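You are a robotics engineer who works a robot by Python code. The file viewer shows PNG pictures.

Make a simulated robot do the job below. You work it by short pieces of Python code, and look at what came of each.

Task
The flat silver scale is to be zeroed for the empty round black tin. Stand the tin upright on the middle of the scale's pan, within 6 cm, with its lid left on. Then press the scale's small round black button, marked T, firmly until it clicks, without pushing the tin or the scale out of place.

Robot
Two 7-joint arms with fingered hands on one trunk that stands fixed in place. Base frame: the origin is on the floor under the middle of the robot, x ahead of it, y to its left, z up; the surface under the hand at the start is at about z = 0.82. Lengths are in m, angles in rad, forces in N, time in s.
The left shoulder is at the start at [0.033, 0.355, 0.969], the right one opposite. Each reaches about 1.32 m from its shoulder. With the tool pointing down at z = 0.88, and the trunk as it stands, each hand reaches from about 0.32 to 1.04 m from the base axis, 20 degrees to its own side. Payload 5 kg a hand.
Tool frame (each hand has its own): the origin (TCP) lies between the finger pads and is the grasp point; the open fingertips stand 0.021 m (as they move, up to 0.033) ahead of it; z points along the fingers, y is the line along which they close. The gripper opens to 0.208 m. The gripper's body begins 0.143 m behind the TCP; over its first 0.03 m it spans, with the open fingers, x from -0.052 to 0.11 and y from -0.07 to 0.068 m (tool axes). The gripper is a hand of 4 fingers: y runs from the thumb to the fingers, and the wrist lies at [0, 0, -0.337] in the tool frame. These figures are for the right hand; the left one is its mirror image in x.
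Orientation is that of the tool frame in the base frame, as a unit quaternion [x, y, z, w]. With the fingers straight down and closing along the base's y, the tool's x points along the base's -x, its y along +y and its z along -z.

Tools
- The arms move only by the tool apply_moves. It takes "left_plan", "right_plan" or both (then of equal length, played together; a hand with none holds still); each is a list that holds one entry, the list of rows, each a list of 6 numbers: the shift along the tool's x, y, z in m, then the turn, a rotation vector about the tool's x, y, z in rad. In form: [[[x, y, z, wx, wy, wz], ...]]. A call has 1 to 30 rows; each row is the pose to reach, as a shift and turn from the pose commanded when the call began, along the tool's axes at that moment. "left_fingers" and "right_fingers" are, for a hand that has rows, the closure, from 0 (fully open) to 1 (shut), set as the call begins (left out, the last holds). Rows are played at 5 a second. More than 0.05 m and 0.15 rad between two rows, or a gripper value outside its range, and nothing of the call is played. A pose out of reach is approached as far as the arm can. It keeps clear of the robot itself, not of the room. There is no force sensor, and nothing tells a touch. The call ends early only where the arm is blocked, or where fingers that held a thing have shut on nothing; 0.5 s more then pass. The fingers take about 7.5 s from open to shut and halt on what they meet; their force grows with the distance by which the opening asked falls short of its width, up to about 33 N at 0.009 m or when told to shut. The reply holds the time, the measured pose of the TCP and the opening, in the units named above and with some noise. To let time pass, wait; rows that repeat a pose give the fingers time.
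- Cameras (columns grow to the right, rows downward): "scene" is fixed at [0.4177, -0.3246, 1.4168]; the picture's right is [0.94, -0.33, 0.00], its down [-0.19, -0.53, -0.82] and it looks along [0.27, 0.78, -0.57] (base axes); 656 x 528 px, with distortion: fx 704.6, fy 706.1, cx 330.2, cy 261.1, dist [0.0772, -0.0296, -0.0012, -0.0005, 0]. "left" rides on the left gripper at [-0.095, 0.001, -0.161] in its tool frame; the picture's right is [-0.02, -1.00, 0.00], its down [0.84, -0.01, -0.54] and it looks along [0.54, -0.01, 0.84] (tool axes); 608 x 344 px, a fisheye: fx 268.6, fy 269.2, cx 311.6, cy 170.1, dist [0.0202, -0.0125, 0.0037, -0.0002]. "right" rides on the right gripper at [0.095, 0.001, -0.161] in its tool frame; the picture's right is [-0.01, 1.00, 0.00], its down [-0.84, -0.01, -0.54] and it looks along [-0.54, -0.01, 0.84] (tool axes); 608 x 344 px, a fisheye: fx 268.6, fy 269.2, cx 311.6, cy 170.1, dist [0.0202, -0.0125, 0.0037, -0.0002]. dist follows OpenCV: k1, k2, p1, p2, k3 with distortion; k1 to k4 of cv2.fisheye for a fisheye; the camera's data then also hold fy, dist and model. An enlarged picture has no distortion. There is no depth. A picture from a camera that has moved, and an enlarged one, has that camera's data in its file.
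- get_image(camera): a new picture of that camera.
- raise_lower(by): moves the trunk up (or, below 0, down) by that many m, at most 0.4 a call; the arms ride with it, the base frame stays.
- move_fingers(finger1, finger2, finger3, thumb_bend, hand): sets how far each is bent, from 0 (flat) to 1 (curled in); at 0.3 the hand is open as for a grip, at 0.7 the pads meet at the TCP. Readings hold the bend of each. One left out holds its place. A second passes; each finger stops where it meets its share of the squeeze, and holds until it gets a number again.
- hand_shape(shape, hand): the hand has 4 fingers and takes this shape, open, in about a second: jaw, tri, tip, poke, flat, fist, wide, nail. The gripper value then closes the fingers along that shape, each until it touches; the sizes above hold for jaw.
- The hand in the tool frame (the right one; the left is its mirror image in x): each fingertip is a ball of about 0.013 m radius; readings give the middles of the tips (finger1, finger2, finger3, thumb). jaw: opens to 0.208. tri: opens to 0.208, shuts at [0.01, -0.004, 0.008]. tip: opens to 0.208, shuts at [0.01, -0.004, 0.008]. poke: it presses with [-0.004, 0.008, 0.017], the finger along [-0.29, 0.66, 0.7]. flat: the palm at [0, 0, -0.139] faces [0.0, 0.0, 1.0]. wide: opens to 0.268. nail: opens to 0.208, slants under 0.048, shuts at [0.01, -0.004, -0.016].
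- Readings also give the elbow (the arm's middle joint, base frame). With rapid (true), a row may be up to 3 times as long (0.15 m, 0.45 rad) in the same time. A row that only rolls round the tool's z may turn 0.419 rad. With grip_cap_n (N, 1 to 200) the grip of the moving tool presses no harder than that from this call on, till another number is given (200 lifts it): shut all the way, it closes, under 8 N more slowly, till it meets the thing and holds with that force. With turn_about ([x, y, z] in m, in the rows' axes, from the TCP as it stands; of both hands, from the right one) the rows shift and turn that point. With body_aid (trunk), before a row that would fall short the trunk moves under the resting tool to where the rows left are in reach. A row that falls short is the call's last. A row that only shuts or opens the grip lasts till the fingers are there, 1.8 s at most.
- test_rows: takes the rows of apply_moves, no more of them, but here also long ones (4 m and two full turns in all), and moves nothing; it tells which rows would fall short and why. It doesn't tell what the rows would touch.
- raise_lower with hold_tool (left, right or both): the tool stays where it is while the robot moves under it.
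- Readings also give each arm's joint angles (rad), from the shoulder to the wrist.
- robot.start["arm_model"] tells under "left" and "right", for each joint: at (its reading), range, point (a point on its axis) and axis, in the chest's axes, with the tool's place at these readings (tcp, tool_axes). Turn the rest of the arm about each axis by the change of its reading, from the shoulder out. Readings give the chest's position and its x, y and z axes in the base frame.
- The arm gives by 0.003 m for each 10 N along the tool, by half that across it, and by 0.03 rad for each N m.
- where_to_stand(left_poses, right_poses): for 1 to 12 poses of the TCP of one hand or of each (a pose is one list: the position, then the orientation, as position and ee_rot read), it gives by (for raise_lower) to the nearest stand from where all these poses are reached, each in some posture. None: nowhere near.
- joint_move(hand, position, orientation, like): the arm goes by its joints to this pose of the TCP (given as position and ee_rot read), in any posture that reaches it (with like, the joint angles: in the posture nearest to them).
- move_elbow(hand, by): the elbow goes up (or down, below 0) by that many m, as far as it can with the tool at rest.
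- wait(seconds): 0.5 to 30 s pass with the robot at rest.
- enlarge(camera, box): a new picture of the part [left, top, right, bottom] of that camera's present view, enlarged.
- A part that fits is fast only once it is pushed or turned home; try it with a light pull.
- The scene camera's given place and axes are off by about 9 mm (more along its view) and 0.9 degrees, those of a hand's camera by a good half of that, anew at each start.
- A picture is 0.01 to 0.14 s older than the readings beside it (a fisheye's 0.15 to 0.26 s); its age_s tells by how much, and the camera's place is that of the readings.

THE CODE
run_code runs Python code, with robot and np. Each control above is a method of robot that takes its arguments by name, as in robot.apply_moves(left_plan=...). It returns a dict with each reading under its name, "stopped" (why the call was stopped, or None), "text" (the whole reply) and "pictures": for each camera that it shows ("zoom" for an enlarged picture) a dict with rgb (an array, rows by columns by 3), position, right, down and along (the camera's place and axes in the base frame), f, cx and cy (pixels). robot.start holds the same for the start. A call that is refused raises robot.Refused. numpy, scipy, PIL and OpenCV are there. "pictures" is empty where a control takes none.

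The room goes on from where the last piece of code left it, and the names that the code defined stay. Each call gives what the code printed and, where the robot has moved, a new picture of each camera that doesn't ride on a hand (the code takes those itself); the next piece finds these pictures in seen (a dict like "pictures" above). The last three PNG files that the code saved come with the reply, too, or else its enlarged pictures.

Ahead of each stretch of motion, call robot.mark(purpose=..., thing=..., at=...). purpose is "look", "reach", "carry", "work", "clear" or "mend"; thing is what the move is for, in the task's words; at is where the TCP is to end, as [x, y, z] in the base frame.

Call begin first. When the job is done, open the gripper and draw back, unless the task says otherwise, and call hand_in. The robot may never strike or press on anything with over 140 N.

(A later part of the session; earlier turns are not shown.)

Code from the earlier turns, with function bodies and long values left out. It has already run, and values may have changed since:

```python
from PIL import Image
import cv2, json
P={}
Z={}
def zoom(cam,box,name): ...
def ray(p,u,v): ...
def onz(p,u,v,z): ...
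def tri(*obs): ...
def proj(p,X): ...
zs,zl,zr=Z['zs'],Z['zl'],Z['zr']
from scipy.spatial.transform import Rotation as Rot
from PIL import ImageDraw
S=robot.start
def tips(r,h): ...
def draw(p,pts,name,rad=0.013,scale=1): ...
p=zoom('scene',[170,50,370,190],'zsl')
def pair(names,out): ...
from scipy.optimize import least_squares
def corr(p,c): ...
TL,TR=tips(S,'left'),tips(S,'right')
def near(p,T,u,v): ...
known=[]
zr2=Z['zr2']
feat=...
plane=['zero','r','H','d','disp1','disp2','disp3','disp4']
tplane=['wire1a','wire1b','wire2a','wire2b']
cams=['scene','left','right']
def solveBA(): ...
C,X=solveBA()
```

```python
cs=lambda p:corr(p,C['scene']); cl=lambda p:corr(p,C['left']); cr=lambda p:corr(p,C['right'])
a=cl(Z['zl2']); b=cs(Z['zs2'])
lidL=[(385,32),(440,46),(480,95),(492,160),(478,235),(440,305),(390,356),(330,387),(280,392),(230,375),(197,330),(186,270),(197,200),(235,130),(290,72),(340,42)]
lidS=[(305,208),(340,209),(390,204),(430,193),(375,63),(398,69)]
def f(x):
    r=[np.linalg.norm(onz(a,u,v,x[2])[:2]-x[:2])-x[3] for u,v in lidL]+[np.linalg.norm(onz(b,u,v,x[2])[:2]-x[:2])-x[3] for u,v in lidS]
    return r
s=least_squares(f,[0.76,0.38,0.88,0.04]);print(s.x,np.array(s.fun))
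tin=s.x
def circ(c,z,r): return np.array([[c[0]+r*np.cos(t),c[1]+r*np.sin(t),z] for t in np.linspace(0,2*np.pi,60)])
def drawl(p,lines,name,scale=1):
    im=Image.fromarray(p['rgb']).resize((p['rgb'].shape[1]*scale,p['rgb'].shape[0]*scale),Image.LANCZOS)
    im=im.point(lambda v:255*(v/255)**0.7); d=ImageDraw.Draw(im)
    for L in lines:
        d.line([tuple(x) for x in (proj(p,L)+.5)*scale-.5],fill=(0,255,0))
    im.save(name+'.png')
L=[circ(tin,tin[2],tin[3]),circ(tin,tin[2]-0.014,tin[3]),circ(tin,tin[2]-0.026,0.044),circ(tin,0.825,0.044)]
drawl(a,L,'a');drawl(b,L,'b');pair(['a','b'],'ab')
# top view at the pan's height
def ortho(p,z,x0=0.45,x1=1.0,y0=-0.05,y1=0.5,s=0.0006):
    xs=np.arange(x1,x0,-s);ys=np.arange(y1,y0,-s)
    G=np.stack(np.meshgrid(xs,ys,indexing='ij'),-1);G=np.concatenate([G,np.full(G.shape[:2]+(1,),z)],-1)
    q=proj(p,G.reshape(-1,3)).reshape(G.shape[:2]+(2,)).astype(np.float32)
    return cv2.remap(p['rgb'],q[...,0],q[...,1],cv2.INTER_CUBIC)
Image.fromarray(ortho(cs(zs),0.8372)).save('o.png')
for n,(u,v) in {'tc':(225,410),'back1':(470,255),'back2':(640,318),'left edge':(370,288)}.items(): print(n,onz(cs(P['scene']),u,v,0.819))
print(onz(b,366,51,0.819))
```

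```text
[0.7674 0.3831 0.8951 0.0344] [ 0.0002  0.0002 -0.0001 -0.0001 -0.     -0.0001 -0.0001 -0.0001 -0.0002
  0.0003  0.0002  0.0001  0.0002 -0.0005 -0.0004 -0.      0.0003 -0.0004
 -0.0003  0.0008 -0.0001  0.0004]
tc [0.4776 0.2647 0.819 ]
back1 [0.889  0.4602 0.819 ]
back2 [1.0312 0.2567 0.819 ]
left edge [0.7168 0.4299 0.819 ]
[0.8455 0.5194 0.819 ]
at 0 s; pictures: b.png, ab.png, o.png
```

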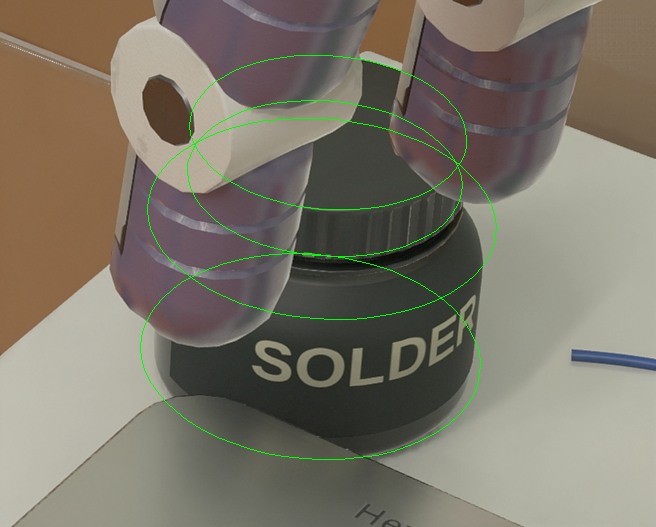

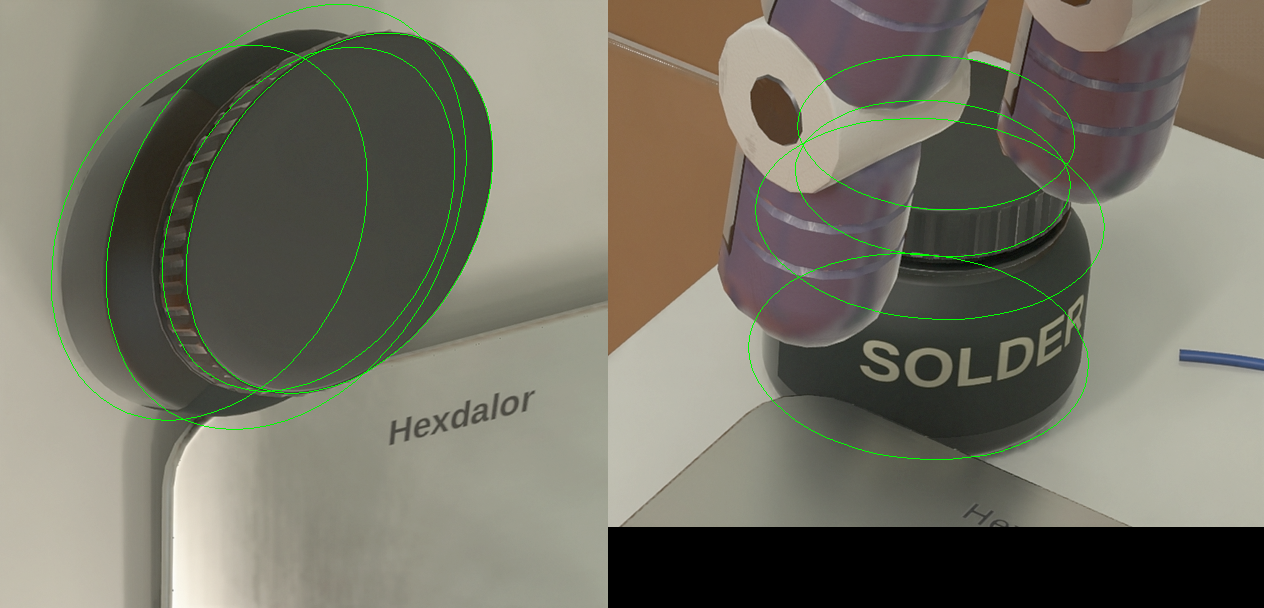

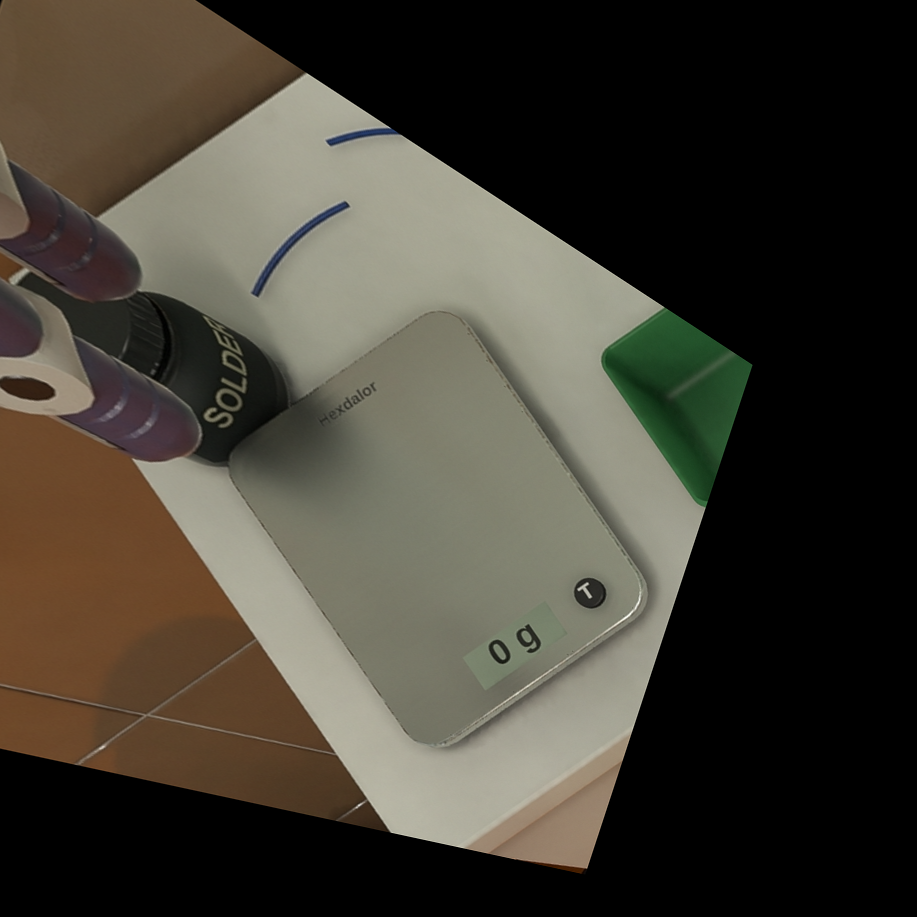

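```python
zoom('scene',[0,240,260,450],'w1')
zoom('left',[40,0,280,140],'w2')
zoom('right',[480,30,608,230],'w3')
```

```text
w1 (527, 656, 3) {'position': array([ 0.4177, -0.3246,  1.4168]), 'right': array([ 0.9442, -0.3294,  0.    ]), 'down': array([-0.1865, -0.5344, -0.8244]), 'along': array([ 0.2716,  0.7784, -0.566 ]), 'f': 1781.6, 'cx': 827.0, 'cy': 53.1, 'age_s': 0.023}
w2 (608, 608, 3) {'position': array([0.6825, 0.5364, 1.2299]), 'right': array([ 0.3592, -0.9333, -0.0001]), 'down': array([-0.7865, -0.3029,  0.5382]), 'along': array([-0.5023, -0.1932, -0.8428]), 'f': 299.2, 'cx': 641.6, 'cy': 641.6, 'age_s': 0.2}
w3 (608, 608, 3) {'position': array([ 0.5856, -0.0312,  1.2602]), 'right': array([-0.3321,  0.9432, -0.0004]), 'down': array([0.7945, 0.28  , 0.5388]), 'along': array([ 0.5084,  0.1787, -0.8424]), 'f': 238.9, 'cx': 95.5, 'cy': 512.2, 'age_s': 0.235}
at 0 s; pictures: w1.png, w2.png, w3.png
```

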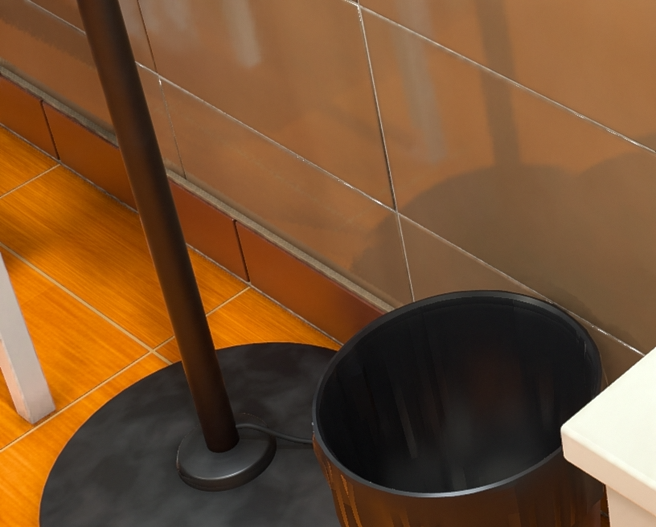

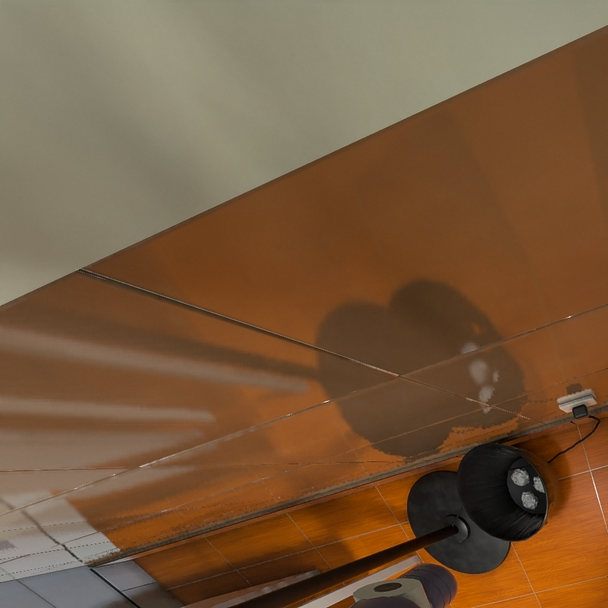

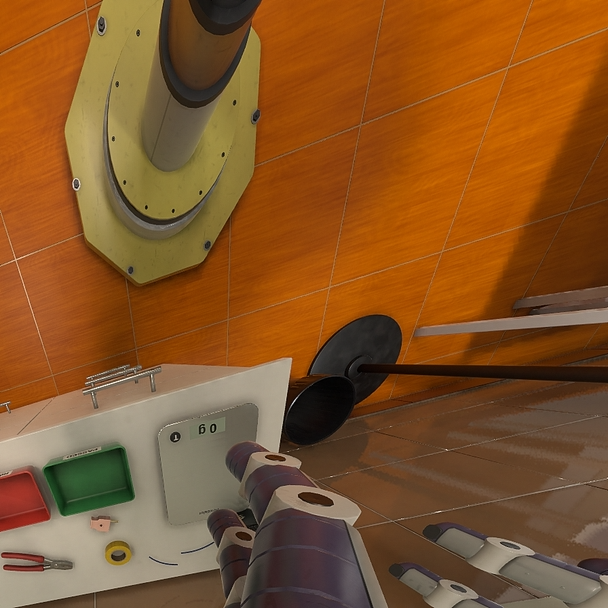

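```python
n=np.array([0.82,0.573,0])
for u,v in [(58,162),(250,286),(340,343)]:
    x=onz(cs(Z['w1']),u,v,0);print(x,x@n)
for u,v in [(289,514),(378,487),(207,539)]:
    x=onz(cl(Z['w2']),u,v,0);print(x,x@n)
x,e=tri((cs(P['scene']),257,76),(cl(Z['w2']),79,269));print(x,e,x@n)
x,e=tri((cs(P['scene']),266,200),(cl(Z['w2']),399,376));print(x,e,x@n)
print('lamp',tri((cs(Z['w1']),222,445),(cl(Z['w2']),457,529)))

def Rdown(yaw): return Rot.from_euler('z',yaw,degrees=True)*Rot.from_quat([0,1,0,0])
print(Rdown(20.15).as_quat())
cmd={h:(np.array(S[h+'_position']),Rot.from_quat(S[h+'_ee_rot'])) for h in ['left','right']}
def rows(h,poses,base=None):
    p0,R0=base or cmd[h]
    return [[list(map(float,np.r_[R0.inv().apply(p-p0),(R0.inv()*R).as_rotvec()])) for p,R in poses]]
from scipy.spatial.transform import Slerp
def bez(pts,t):
    pts=[np.array(p,float) for p in pts]
    while len(pts)>1: pts=[(1-t)*a+t*b for a,b in zip(pts,pts[1:])]
    return pts[0]
def path(pts,R0,R1,n,rend=1.0,ease=True):
    sl=Slerp([0,1],Rot.concatenate([R0,R1])); out=[]
    for i in range(1,n+1):
        t=i/n
        if ease: t=0.5*t+0.5*(3*t*t-2*t**3)
        out.append((bez(pts,t),sl(min(1,t/rend))))
    return out
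Rg=Rdown(30)
G=np.array([tin[0],tin[1],0.877]); PL=np.array([0.689,0.2425,0.877+0.018])
r=robot.test_rows(left_plan=rows('left',[(G+[0,0,0.08],Rg),(G,Rg),(G+[0,0,0.05],Rg),(PL+[0,0,0.03],Rg),(PL,Rg),(PL+[0,0,0.1],Rg)]));print(r['text'])
B=X['button']
r=robot.test_rows(right_plan=rows('right',[(B+[0,0,0.1],cmd['right'][1]),(B+[0,0,0.015],cmd['right'][1])]));print(r['text'])
```

```text
[0.0252 1.7186 0.    ] 1.005389061699546
[0.2486 1.3952 0.    ] 1.0033010793539137
[0.3408 1.2639 0.    ] 1.0036457426879248
[0.0276 1.7008 0.    ] 0.9971475373017983
[0.2491 1.3824 0.    ] 0.9963208649002494
[-0.1941  2.0188  0.    ] 0.9975989313222431
[0.6567 0.8269 0.9966] [0.0009, 0.0009] 1.0123076999999998
[0.6569 0.8267 0.7582] [0.0014, 0.0014] 1.0123571
lamp (array([0.2187, 1.082 , 0.0583]), [0.0038, 0.0038])
[-0.1749  0.9846  0.      0.    ]
every row is in reach
left fingertips at the last pose, as now bent (base frame): [[0.657, 0.359, 0.989], [0.607, 0.33, 0.989], [0.725, 0.128, 0.989], [0.775, 0.157, 0.989]]
every row is in reach
right fingertips at the last pose, as now bent (base frame): [[0.577, 0.244, 0.846], [0.632, 0.264, 0.846], [0.712, 0.046, 0.846], [0.658, 0.025, 0.847]]
at 0 s; pictures: scene
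```

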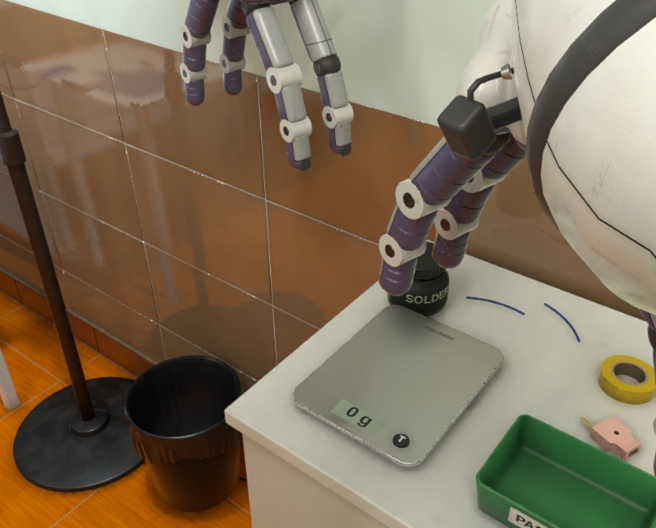

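```python
def show(r,hs=('left','right')):
    print('t',r.get('time_s'),'stopped',r['stopped'])
    for h in hs:
        for k in ['position','ee_rot','finger_gap','shape','bend','fingertips','joint angles','elbow']: print(' ',h,k,r.get(h+'_'+k))
def go(left=None,right=None,**kw):
    if left is not None: kw['left_plan']=rows('left',left)
    if right is not None: kw['right_plan']=rows('right',right)
    r=robot.apply_moves(**kw)
    if left is not None: cmd['left']=left[-1]
    if right is not None: cmd['right']=right[-1]
    return r
p0,R0=cmd['left']
pre=G+[0,0,0.07]
pl=path([p0,[0.70,0.43,1.06],[G[0],G[1],1.02],pre],R0,Rg,14,rend=0.9)
robot.mark(purpose='reach',thing='round black tin',at=[float(v) for v in G])
r=go(left=pl,left_fingers=0.42);show(r,['left']);print(r['text'])
a=robot.get_image(camera='left')['pictures']['left'];P['l1']=a
L=[circ(tin,tin[2],tin[3]),circ(tin,0.866,0.041),circ(tin,0.826,0.041)]
drawl(cl(a),L,'a',2)
b=zoom('scene',[320,160,520,340],'zs4');draw(cs(b),tips(r,'left'),'zs4',scale=2)
```

```text
t 3.3 stopped None
  left position [0.7694, 0.3838, 0.9508]
  left ee_rot [-0.261, 0.965, -0.003, -0.001]
  left finger_gap 0.1206
  left shape jaw
  left bend [0.47, 0.47, 0.47, 0.47]
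  left fingertips [[-0.0292, 0.0739, 0.0088], [0.0295, 0.0728, 0.0093], [0.0288, -0.0717, 0.009], [-0.0292, -0.0729, 0.0089]]
  left joint angles [-0.747, 2.541, 0.944, 1.382, -0.941, 1.58, -0.461]
  left elbow [0.358, 0.618, 1.2578]
time_s: 3.3
left_position: [0.7694, 0.3838, 0.9508]
left_ee_rot: [-0.261, 0.965, -0.003, -0.001]
left_finger_gap: 0.1206
left_shape: jaw
left_bend: [0.47, 0.47, 0.47, 0.47]
left_fingertips: [[-0.0292, 0.0739, 0.0088], [0.0295, 0.0728, 0.0093], [0.0288, -0.0717, 0.009], [-0.0292, -0.0729, 0.0089]]
left_joint angles: [-0.747, 2.541, 0.944, 1.382, -0.941, 1.58, -0.461]
left_elbow: [0.358, 0.618, 1.2578]
right_position: [0.675, 0.0003, 1.0982]
right_ee_rot: [-0.175, 0.985, 0.0, -0.001]
right_finger_gap: 0.2082
right_shape: jaw
right_bend: [0.3, 0.3, 0.3, 0.3]
right_fingertips: [[0.0291, 0.1165, 0.0095], [-0.0292, 0.1161, 0.0089], [-0.0288, -0.1165, 0.0085], [0.0287, -0.1169, 0.0085]]
right_joint angles: [2.126, 0.103, -1.351, 1.121, 1.944, -2.009, -0.764]
right_elbow: [0.4733, -0.3688, 1.2229]
left joints allow a turn about the tool's z of: [2.618, -3.491]
trunk travel left (down, up): [-0.348, 0.273]
chest position: [0.0124, -0.0, 0.9707]
chest axes: [[0.9988, 0.0, -0.0491], [0.0, 1.0, 0.0], [0.0491, 0.0, 0.9988]]
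zs4 (527, 656, 3) {'position': array([ 0.4177, -0.3246,  1.4168]), 'right': array([ 0.9442, -0.3294,  0.    ]), 'down': array([-0.1865, -0.5344, -0.8244]), 'along': array([ 0.2716,  0.7784, -0.566 ]), 'f': 2071.5, 'cx': 65.3, 'cy': 295.8, 'age_s': 0.031}
at 3 s; pictures: scene, a.png, zs4.png
```

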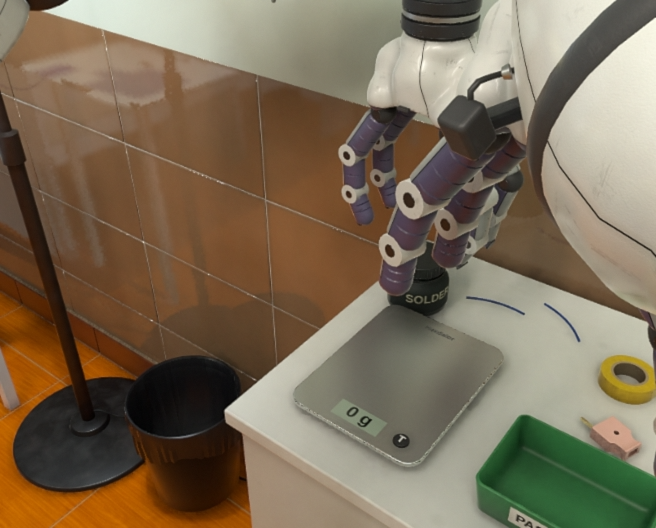

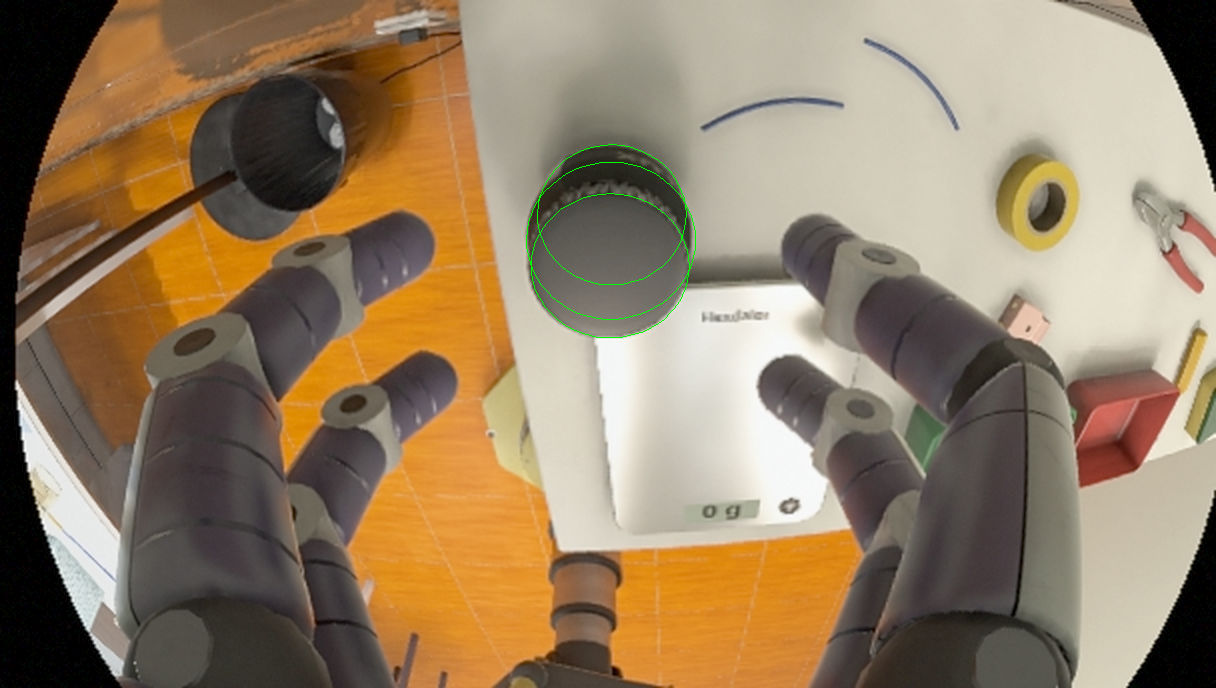

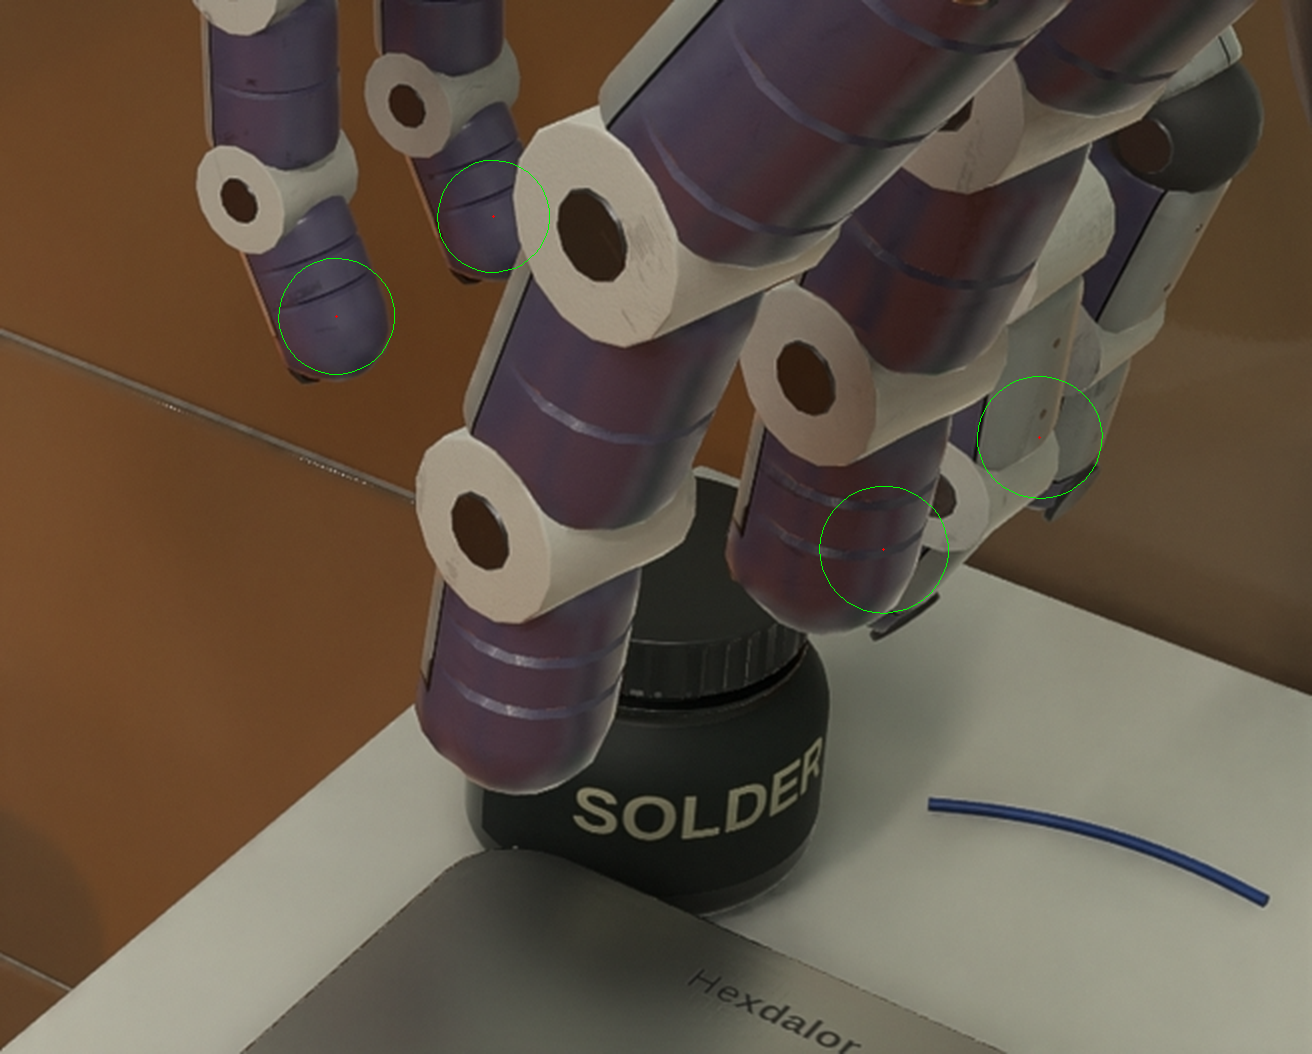

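```python
g=robot.get_image(camera='left');print(g.keys())
a2=g['pictures']['left'];print(a['position'],a2['position'],a['along'],a2['along'])
print(cmd['left'][0]+cmd['left'][1].apply([-0.095,0.001,-0.161]))
z=zoom('left',[240,55,380,195],'zl3');drawl(cl(z),L,'zl3',2)
```

```text
dict_keys(['stopped', 'text', 'taken', 'pictures'])
[0.8504 0.4328 1.1094] [0.8504 0.4328 1.1094] [-0.4623 -0.2811 -0.8409] [-0.4623 -0.2811 -0.8409]
[0.8492 0.4315 1.108 ]
zl3 (608, 608, 3) {'position': array([0.8504, 0.4328, 1.1094]), 'right': array([ 0.5166, -0.8562,  0.0022]), 'down': array([-0.7206, -0.4335,  0.5411]), 'along': array([-0.4623, -0.2811, -0.8409]), 'f': 1072.8, 'cx': 311.0, 'cy': 502.6, 'age_s': 0.208}
at 3 s; pictures: zl3.png
```

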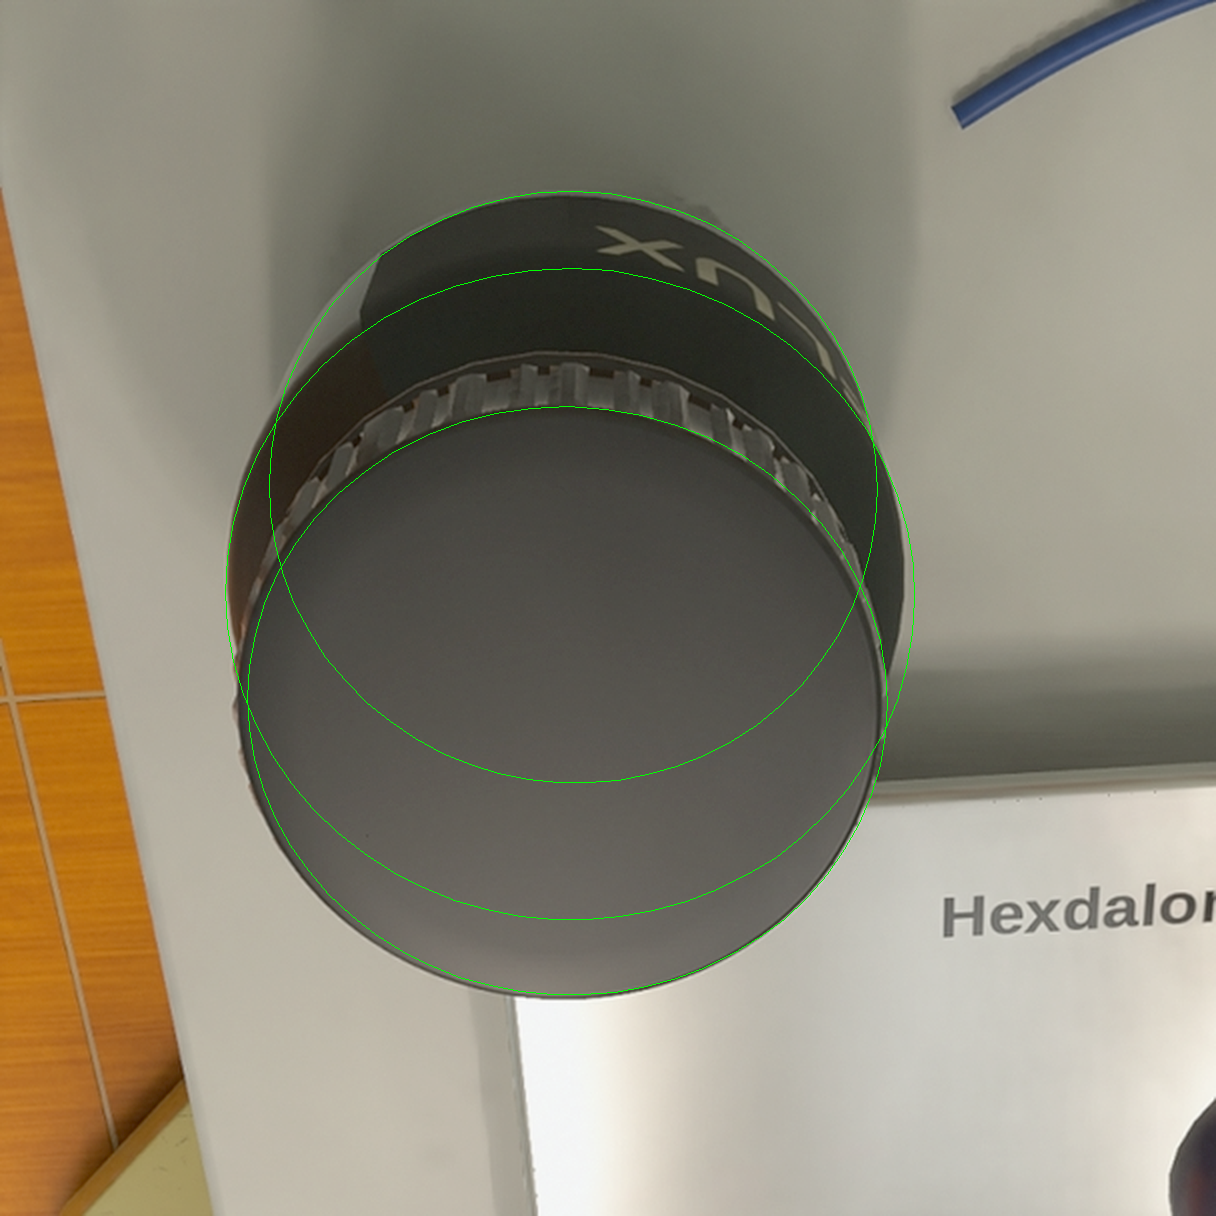

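```python
G=np.array([0.7663,0.3828,0.867])
robot.mark(purpose='reach',thing='round black tin',at=[float(v) for v in G])
r=go(left=path([cmd['left'][0],G],Rg,Rg,7),left_fingers=0.56,grip_cap_n=15);show(r,['left'])
if r['stopped'] is None and np.linalg.norm(np.array(r['left_position'])-G)<0.006:
    r=go(left=[(G,Rg)]*2,left_fingers=1.0,grip_cap_n=15);show(r,['left'])
a=robot.get_image(camera='left')['pictures']['left'];P['l2']=a
drawl(cl(a),L,'a',2)
b=zoom('scene',[340,210,500,350],'zs4')
```

```text
t 5.1 stopped None
  left position [0.769, 0.3837, 0.868]
  left ee_rot [-0.261, 0.965, -0.003, -0.002]
  left finger_gap 0.0916
  left shape jaw
  left bend [0.53, 0.53, 0.52, 0.52]
  left fingertips [[-0.0283, 0.0585, 0.0088], [0.0294, 0.0575, 0.0086], [0.0292, -0.0592, 0.0089], [-0.0286, -0.0592, 0.0083]]
  left joint angles [-0.801, 2.506, 0.913, 1.482, -0.991, 1.466, -0.421]
  left elbow [0.3701, 0.6329, 1.236]
t 7.0 stopped None
  left position [0.7689, 0.3836, 0.868]
  left ee_rot [-0.26, 0.966, -0.003, -0.001]
  left finger_gap 0.0563
  left shape jaw
  left bend [0.59, 0.59, 0.6, 0.59]
  left fingertips [[-0.029, 0.0413, 0.0072], [0.0289, 0.0421, 0.0081], [0.0296, -0.0382, 0.0082], [-0.0296, -0.0405, 0.0086]]
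  left joint angles [-0.801, 2.505, 0.913, 1.484, -0.991, 1.464, -0.421]
  left elbow [0.3709, 0.6368, 1.2349]
zs4 (527, 656, 3) {'position': array([ 0.4177, -0.3246,  1.4168]), 'right': array([ 0.9442, -0.3294,  0.    ]), 'down': array([-0.1865, -0.5344, -0.8244]), 'along': array([ 0.2716,  0.7784, -0.566 ]), 'f': 2661.5, 'cx': -10.0, 'cy': 192.5, 'age_s': 0.023}
at 7 s; pictures: scene, a.png, zs4.png
```

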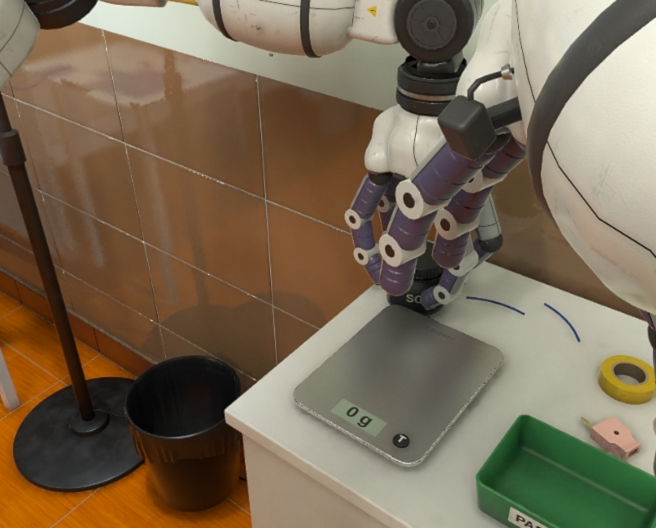

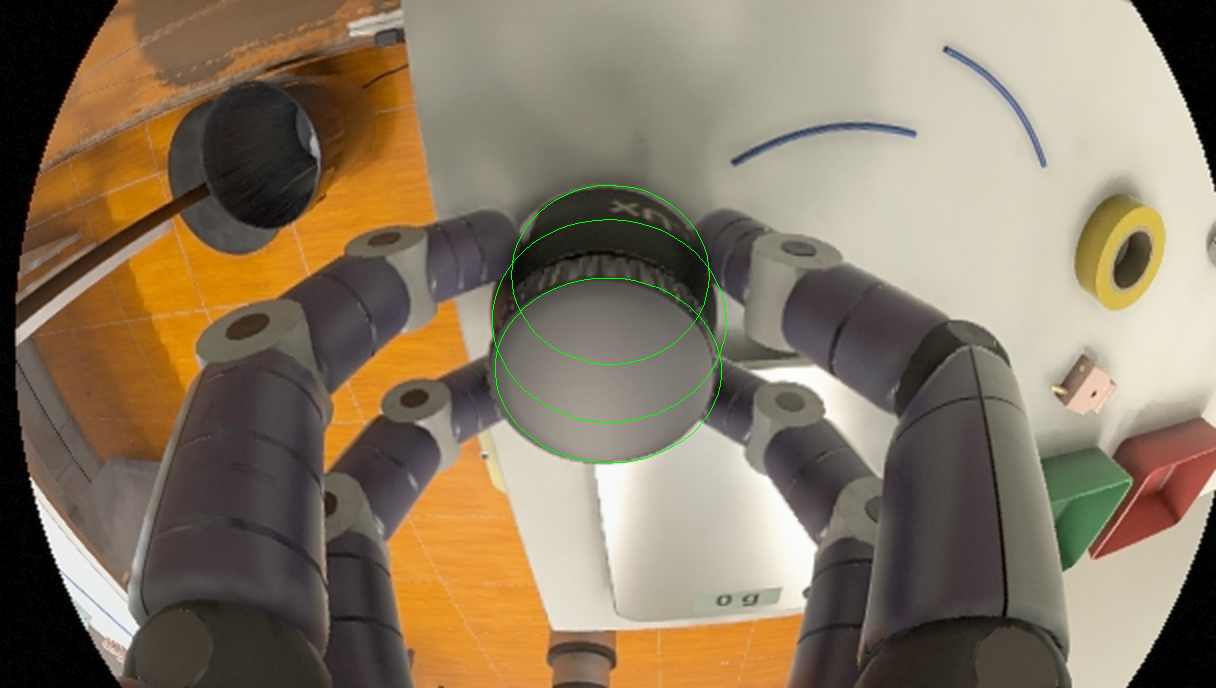

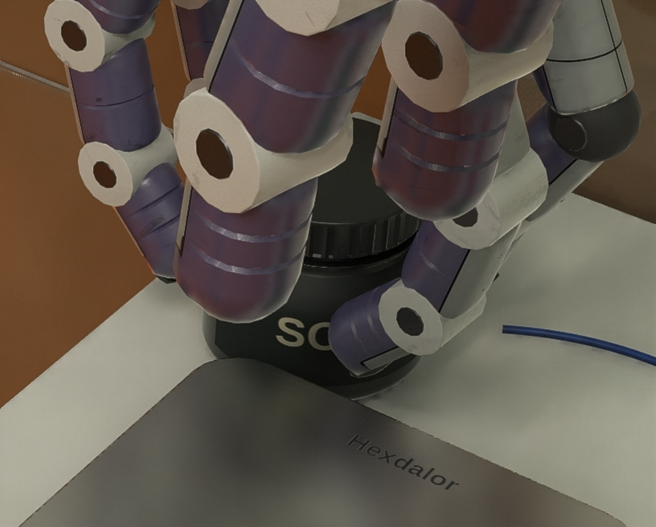

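```python
robot.mark(purpose='reach',thing='T button',at=[float(B[0]),float(B[1]),0.86])
r=robot.hand_shape(shape='poke',hand='right');show(r)
print(tips(r,'right'))
a=robot.get_image(camera='right')['pictures']['right'];P['r2']=a
draw(cr(a),tips(r,'right'),'a',scale=2)
PL=np.array([0.687,0.242,0.867+0.0178])
carry=path([G,G+[0.001,0.001,0.075],G+[0,0,0.06],PL+[0,0,0.05],PL+[0,0,0.012]],Rg,Rg,16)
print(np.array([p for p,_ in carry]))
print(robot.test_rows(left_plan=rows('left',carry+[(PL,Rg)]))['text'])
```

```text
t 8.7 stopped None
  left position [0.769, 0.3836, 0.868]
  left ee_rot [-0.26, 0.966, -0.003, -0.001]
  left finger_gap 0.0563
  left shape jaw
  left bend [0.59, 0.59, 0.6, 0.59]
  left fingertips [[-0.029, 0.0413, 0.0072], [0.0289, 0.0421, 0.0081], [0.0296, -0.0382, 0.0082], [-0.0296, -0.0405, 0.0086]]
  left joint angles [-0.801, 2.505, 0.913, 1.484, -0.991, 1.464, -0.421]
  left elbow [0.3721, 0.633, 1.234]
  right position [0.6751, 0.0003, 1.0982]
  right ee_rot [-0.175, 0.985, 0.0, -0.001]
  right finger_gap 0.0
  right shape poke
  right bend [0.78, 0.81, 0.81, 0.26]
  right fingertips [[0.0292, 0.0193, -0.0459], [-0.0291, 0.0152, -0.0501], [-0.0289, -0.0154, -0.05], [0.0021, 0.0002, 0.0066]]
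  right joint angles [2.126, 0.101, -1.351, 1.119, 1.944, -2.011, -0.764]
  right elbow [0.4733, -0.3688, 1.2229]
[[ 0.6411  0.0084  1.1442]
 [ 0.6973  0.0246  1.1482]
 [ 0.7076 -0.0042  1.1481]
 [ 0.673  -0.0002  1.0916]]
[[0.7664 0.3829 0.8773]
 [0.7664 0.3827 0.8886]
 [0.7659 0.3818 0.8996]
 [0.7645 0.3792 0.9091]
 [0.7616 0.3742 0.9168]
 [0.757  0.366  0.9222]
 [0.7503 0.3542 0.9256]
 [0.7418 0.339  0.9271]
 [0.7318 0.3214 0.9269]
 [0.7212 0.3026 0.9253]
 [0.7108 0.2843 0.9224]
 [0.7017 0.2682 0.9183]
 [0.6947 0.2556 0.9134]
 [0.69   0.2473 0.9078]
 [0.6876 0.2431 0.902 ]
 [0.687  0.242  0.8968]]
every row is in reach
left fingertips at the last pose, as now bent (base frame): [[0.694, 0.293, 0.879], [0.643, 0.264, 0.879], [0.684, 0.194, 0.879], [0.735, 0.223, 0.879]]
at 9 s; pictures: scene, a.png
```

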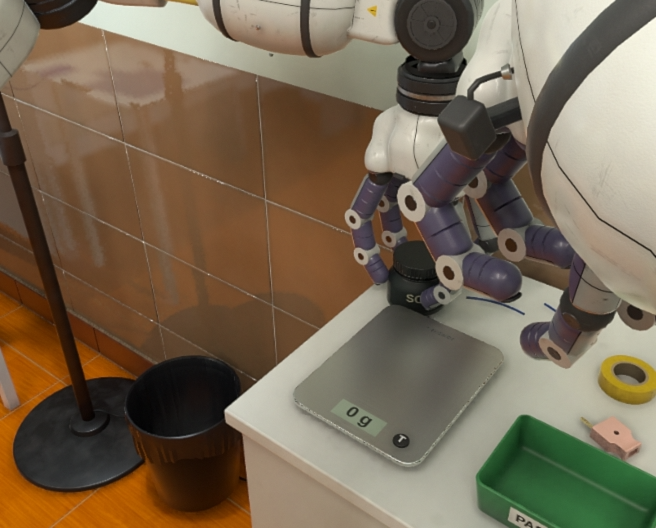

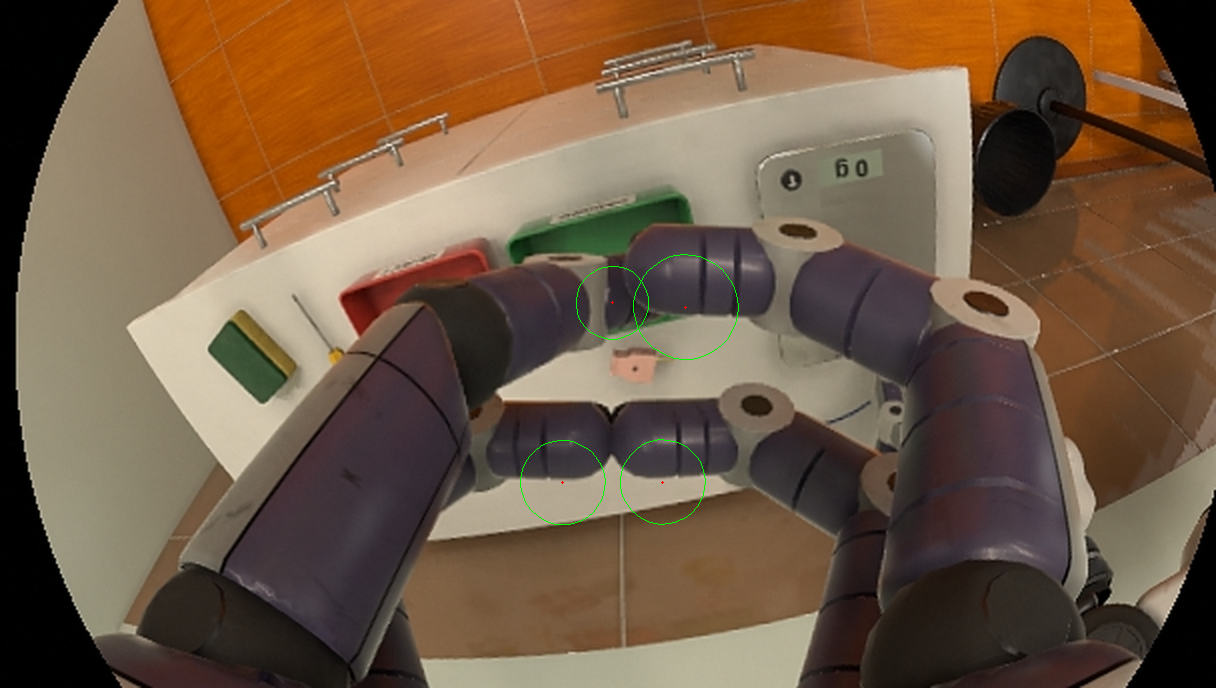

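```python
PL=np.array([0.687,0.242,0.867+0.0176])
robot.mark(purpose='carry',thing='round black tin',at=[float(v) for v in PL])
r=go(left=carry+[(PL+[0,0,0.007],Rg),(PL+[0,0,0.003],Rg),(PL,Rg)]);show(r,['left'])
a=robot.get_image(camera='left')['pictures']['left'];P['l3']=a
t2=np.array(r['left_position'])+[-0.0018,0,0]
L2=[circ(t2,tin[2]+0.018,tin[3]),circ(t2,0.866+0.018,0.0405),circ(t2,0.8372,0.035)]
drawl(cl(a),L2,'a',2)
b=zoom('scene',[300,290,500,470],'zs4')
```

```text
t 12.9 stopped None
  left position [0.6902, 0.2419, 0.8862]
  left ee_rot [-0.261, 0.965, -0.004, -0.002]
  left finger_gap 0.0562
  left shape jaw
  left bend [0.59, 0.59, 0.6, 0.59]
  left fingertips [[-0.029, 0.0413, 0.0072], [0.0289, 0.0421, 0.0081], [0.0296, -0.0382, 0.0082], [-0.0296, -0.0405, 0.0086]]
  left joint angles [-0.852, 2.557, 1.148, 1.669, -1.026, 1.506, -0.096]
  left elbow [0.3923, 0.6086, 1.2318]
zs4 (527, 656, 3) {'position': array([ 0.4177, -0.3246,  1.4168]), 'right': array([ 0.9442, -0.3294,  0.    ]), 'down': array([-0.1865, -0.5344, -0.8244]), 'along': array([ 0.2716,  0.7784, -0.566 ]), 'f': 2081.9, 'cx': 122.6, 'cy': -85.2, 'age_s': 0.038}
at 13 s; pictures: scene, a.png, zs4.png
```

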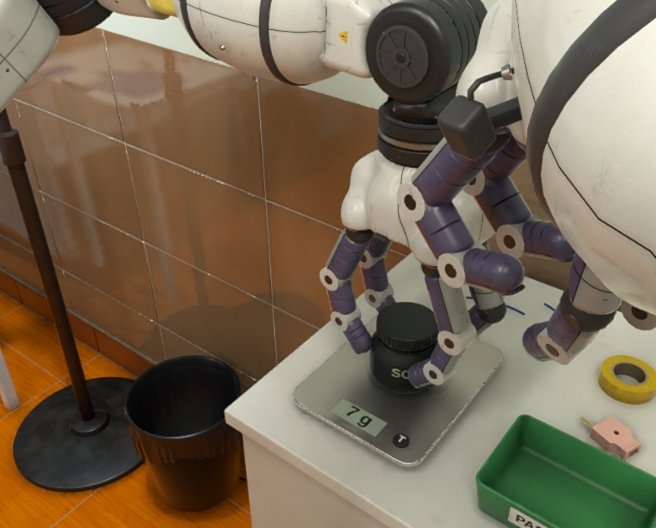

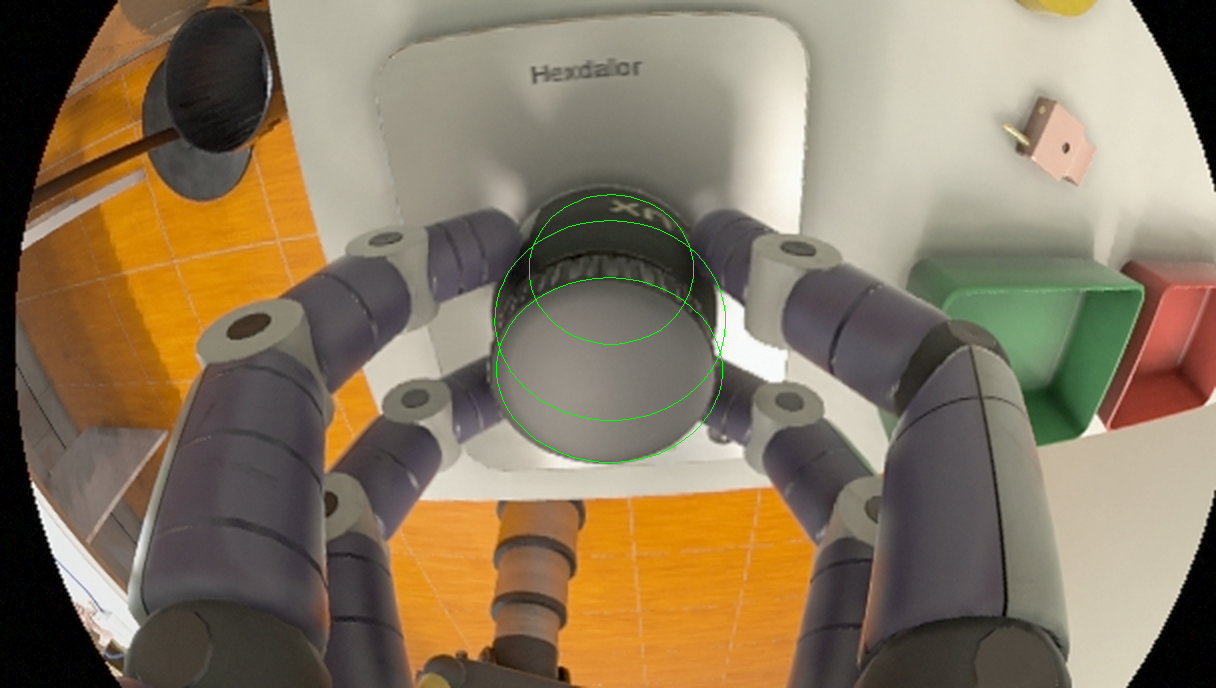

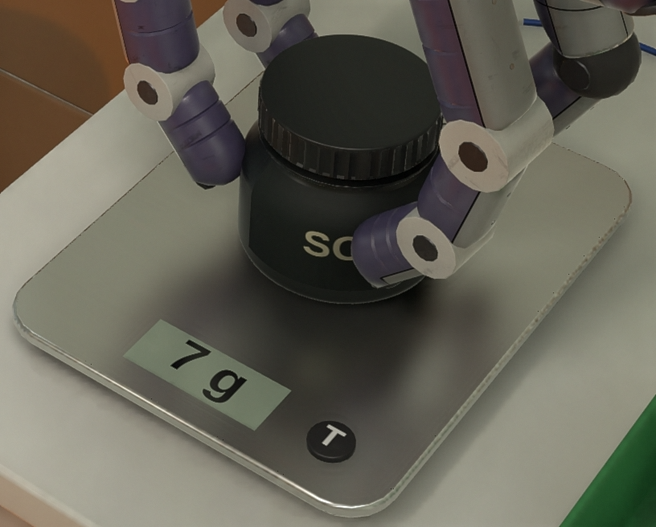

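```python
LE=np.array([0.60,0.46,1.03])
robot.mark(purpose='clear',thing='round black tin',at=[float(v) for v in LE])
r=go(left=[(PL,Rg)],left_fingers=0.5);show(r)
print('bin',tri((cs(P['scene']),524,416),(cr(zr2),329,298)),tri((cs(P['scene']),477,480),(cr(zr2),299,135)))
Rp=Rdown(57)
RP=np.array([B[0],B[1],0.905])
n_=20
lp=path([PL,PL+[0,0,0.12],PL+[0,0,0.11],PL+[-0.03,0.08,0.13],LE],Rg,Rg,14); lp+= [lp[-1]]*(n_-14)
p0,R0=cmd['right']
rp=[(p0,R0)]*6+path([p0,[0.66,0.06,1.04],[B[0],B[1],0.99],RP],R0,Rp,14,rend=0.85)
for (a_,_),(b_,_) in zip(lp,rp): print(a_,b_,round(np.linalg.norm((a_-b_)[:2]),3))
print(robot.test_rows(left_plan=rows('left',lp+[lp[-1]]),right_plan=rows('right',rp+[(RP-[0,0,0.055],Rp)]))['text'])
b=zoom('scene',[300,290,500,470],'zs4')
a=robot.get_image(camera='right')['pictures']['right'];P['r2']=a
draw(cr(a),tips(r,'right'),'a',scale=2)
```

```text
t 14.2 stopped None
  left position [0.6895, 0.2418, 0.8873]
  left ee_rot [-0.26, 0.966, -0.004, -0.002]
  left finger_gap 0.1036
  left shape jaw
  left bend [0.5, 0.5, 0.5, 0.5]
  left fingertips [[-0.0288, 0.0658, 0.0086], [0.029, 0.0648, 0.0084], [0.0292, -0.0647, 0.0084], [-0.0299, -0.0647, 0.0085]]
  left joint angles [-0.85, 2.557, 1.148, 1.669, -1.026, 1.508, -0.096]
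  left elbow [0.3903, 0.607, 1.2339]
  right position [0.6751, 0.0003, 1.098]
  right ee_rot [-0.175, 0.985, 0.0, -0.001]
  right finger_gap 0.0
  right shape poke
  right bend [0.8, 0.81, 0.8, 0.3]
  right fingertips [[0.0294, 0.0179, -0.0536], [-0.0289, 0.0168, -0.0535], [-0.0291, -0.0175, -0.0533], [-0.0004, -0.0002, 0.0086]]
  right joint angles [2.126, 0.101, -1.351, 1.119, 1.944, -2.011, -0.764]
  right elbow [0.4742, -0.3724, 1.2234]
bin (array([0.7755, 0.1236, 0.8539]), [0.0005, 0.0005]) (array([0.6867, 0.0636, 0.8568]), [0.0007, 0.0007])
[0.687  0.242  0.9038] [0.6751 0.0003 1.098 ] 0.242
[0.6869 0.2423 0.9251] [0.6751 0.0003 1.098 ] 0.242
[0.6865 0.2434 0.9456] [0.6751 0.0003 1.098 ] 0.243
[0.6854 0.2462 0.9635] [0.6751 0.0003 1.098 ] 0.246
[0.6833 0.2518 0.9779] [0.6751 0.0003 1.098 ] 0.252
[0.6796 0.2613 0.989 ] [0.6751 0.0003 1.098 ] 0.261
[0.6741 0.2756 0.9974] [0.6732 0.0081 1.0906] 0.267
[0.6665 0.2951 1.0041] [0.6706 0.0187 1.0809] 0.276
[0.6569 0.3194 1.0097] [0.6676 0.0317 1.0695] 0.288
[0.6456 0.3477 1.0148] [0.6643 0.0466 1.0567] 0.302
[0.6334 0.3782 1.0195] [0.6608 0.0627 1.0426] 0.317
[0.621  0.4088 1.0237] [0.6573 0.0792 1.0275] 0.332
[0.6095 0.4369 1.0273] [0.6541 0.0951 1.0116] 0.345
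[0.6  0.46 1.03] [0.6512 0.1097 0.9951] 0.354
[0.6  0.46 1.03] [0.6487 0.1221 0.9781] 0.341
[0.6  0.46 1.03] [0.6469 0.1318 0.9612] 0.332
[0.6  0.46 1.03] [0.6456 0.1387 0.9447] 0.325
[0.6  0.46 1.03] [0.6448 0.1428 0.9293] 0.32
[0.6  0.46 1.03] [0.6444 0.1447 0.9158] 0.318
[0.6  0.46 1.03] [0.6443 0.1452 0.905 ] 0.318
every row is in reach
left fingertips at the last pose, as now bent (base frame): [[0.594, 0.531, 1.023], [0.544, 0.502, 1.023], [0.609, 0.39, 1.024], [0.66, 0.419, 1.024]]
right fingertips at the last pose, as now bent (base frame): [[0.614, 0.13, 0.904], [0.646, 0.179, 0.904], [0.675, 0.16, 0.904], [0.645, 0.145, 0.842]]
zs4 (527, 656, 3) {'position': array([ 0.4177, -0.3246,  1.4168]), 'right': array([ 0.9442, -0.3294,  0.    ]), 'down': array([-0.1865, -0.5344, -0.8244]), 'along': array([ 0.2716,  0.7784, -0.566 ]), 'f': 2081.9, 'cx': 122.6, 'cy': -85.2, 'age_s': 0.04}
at 14 s; pictures: scene, zs4.png, a.png
```

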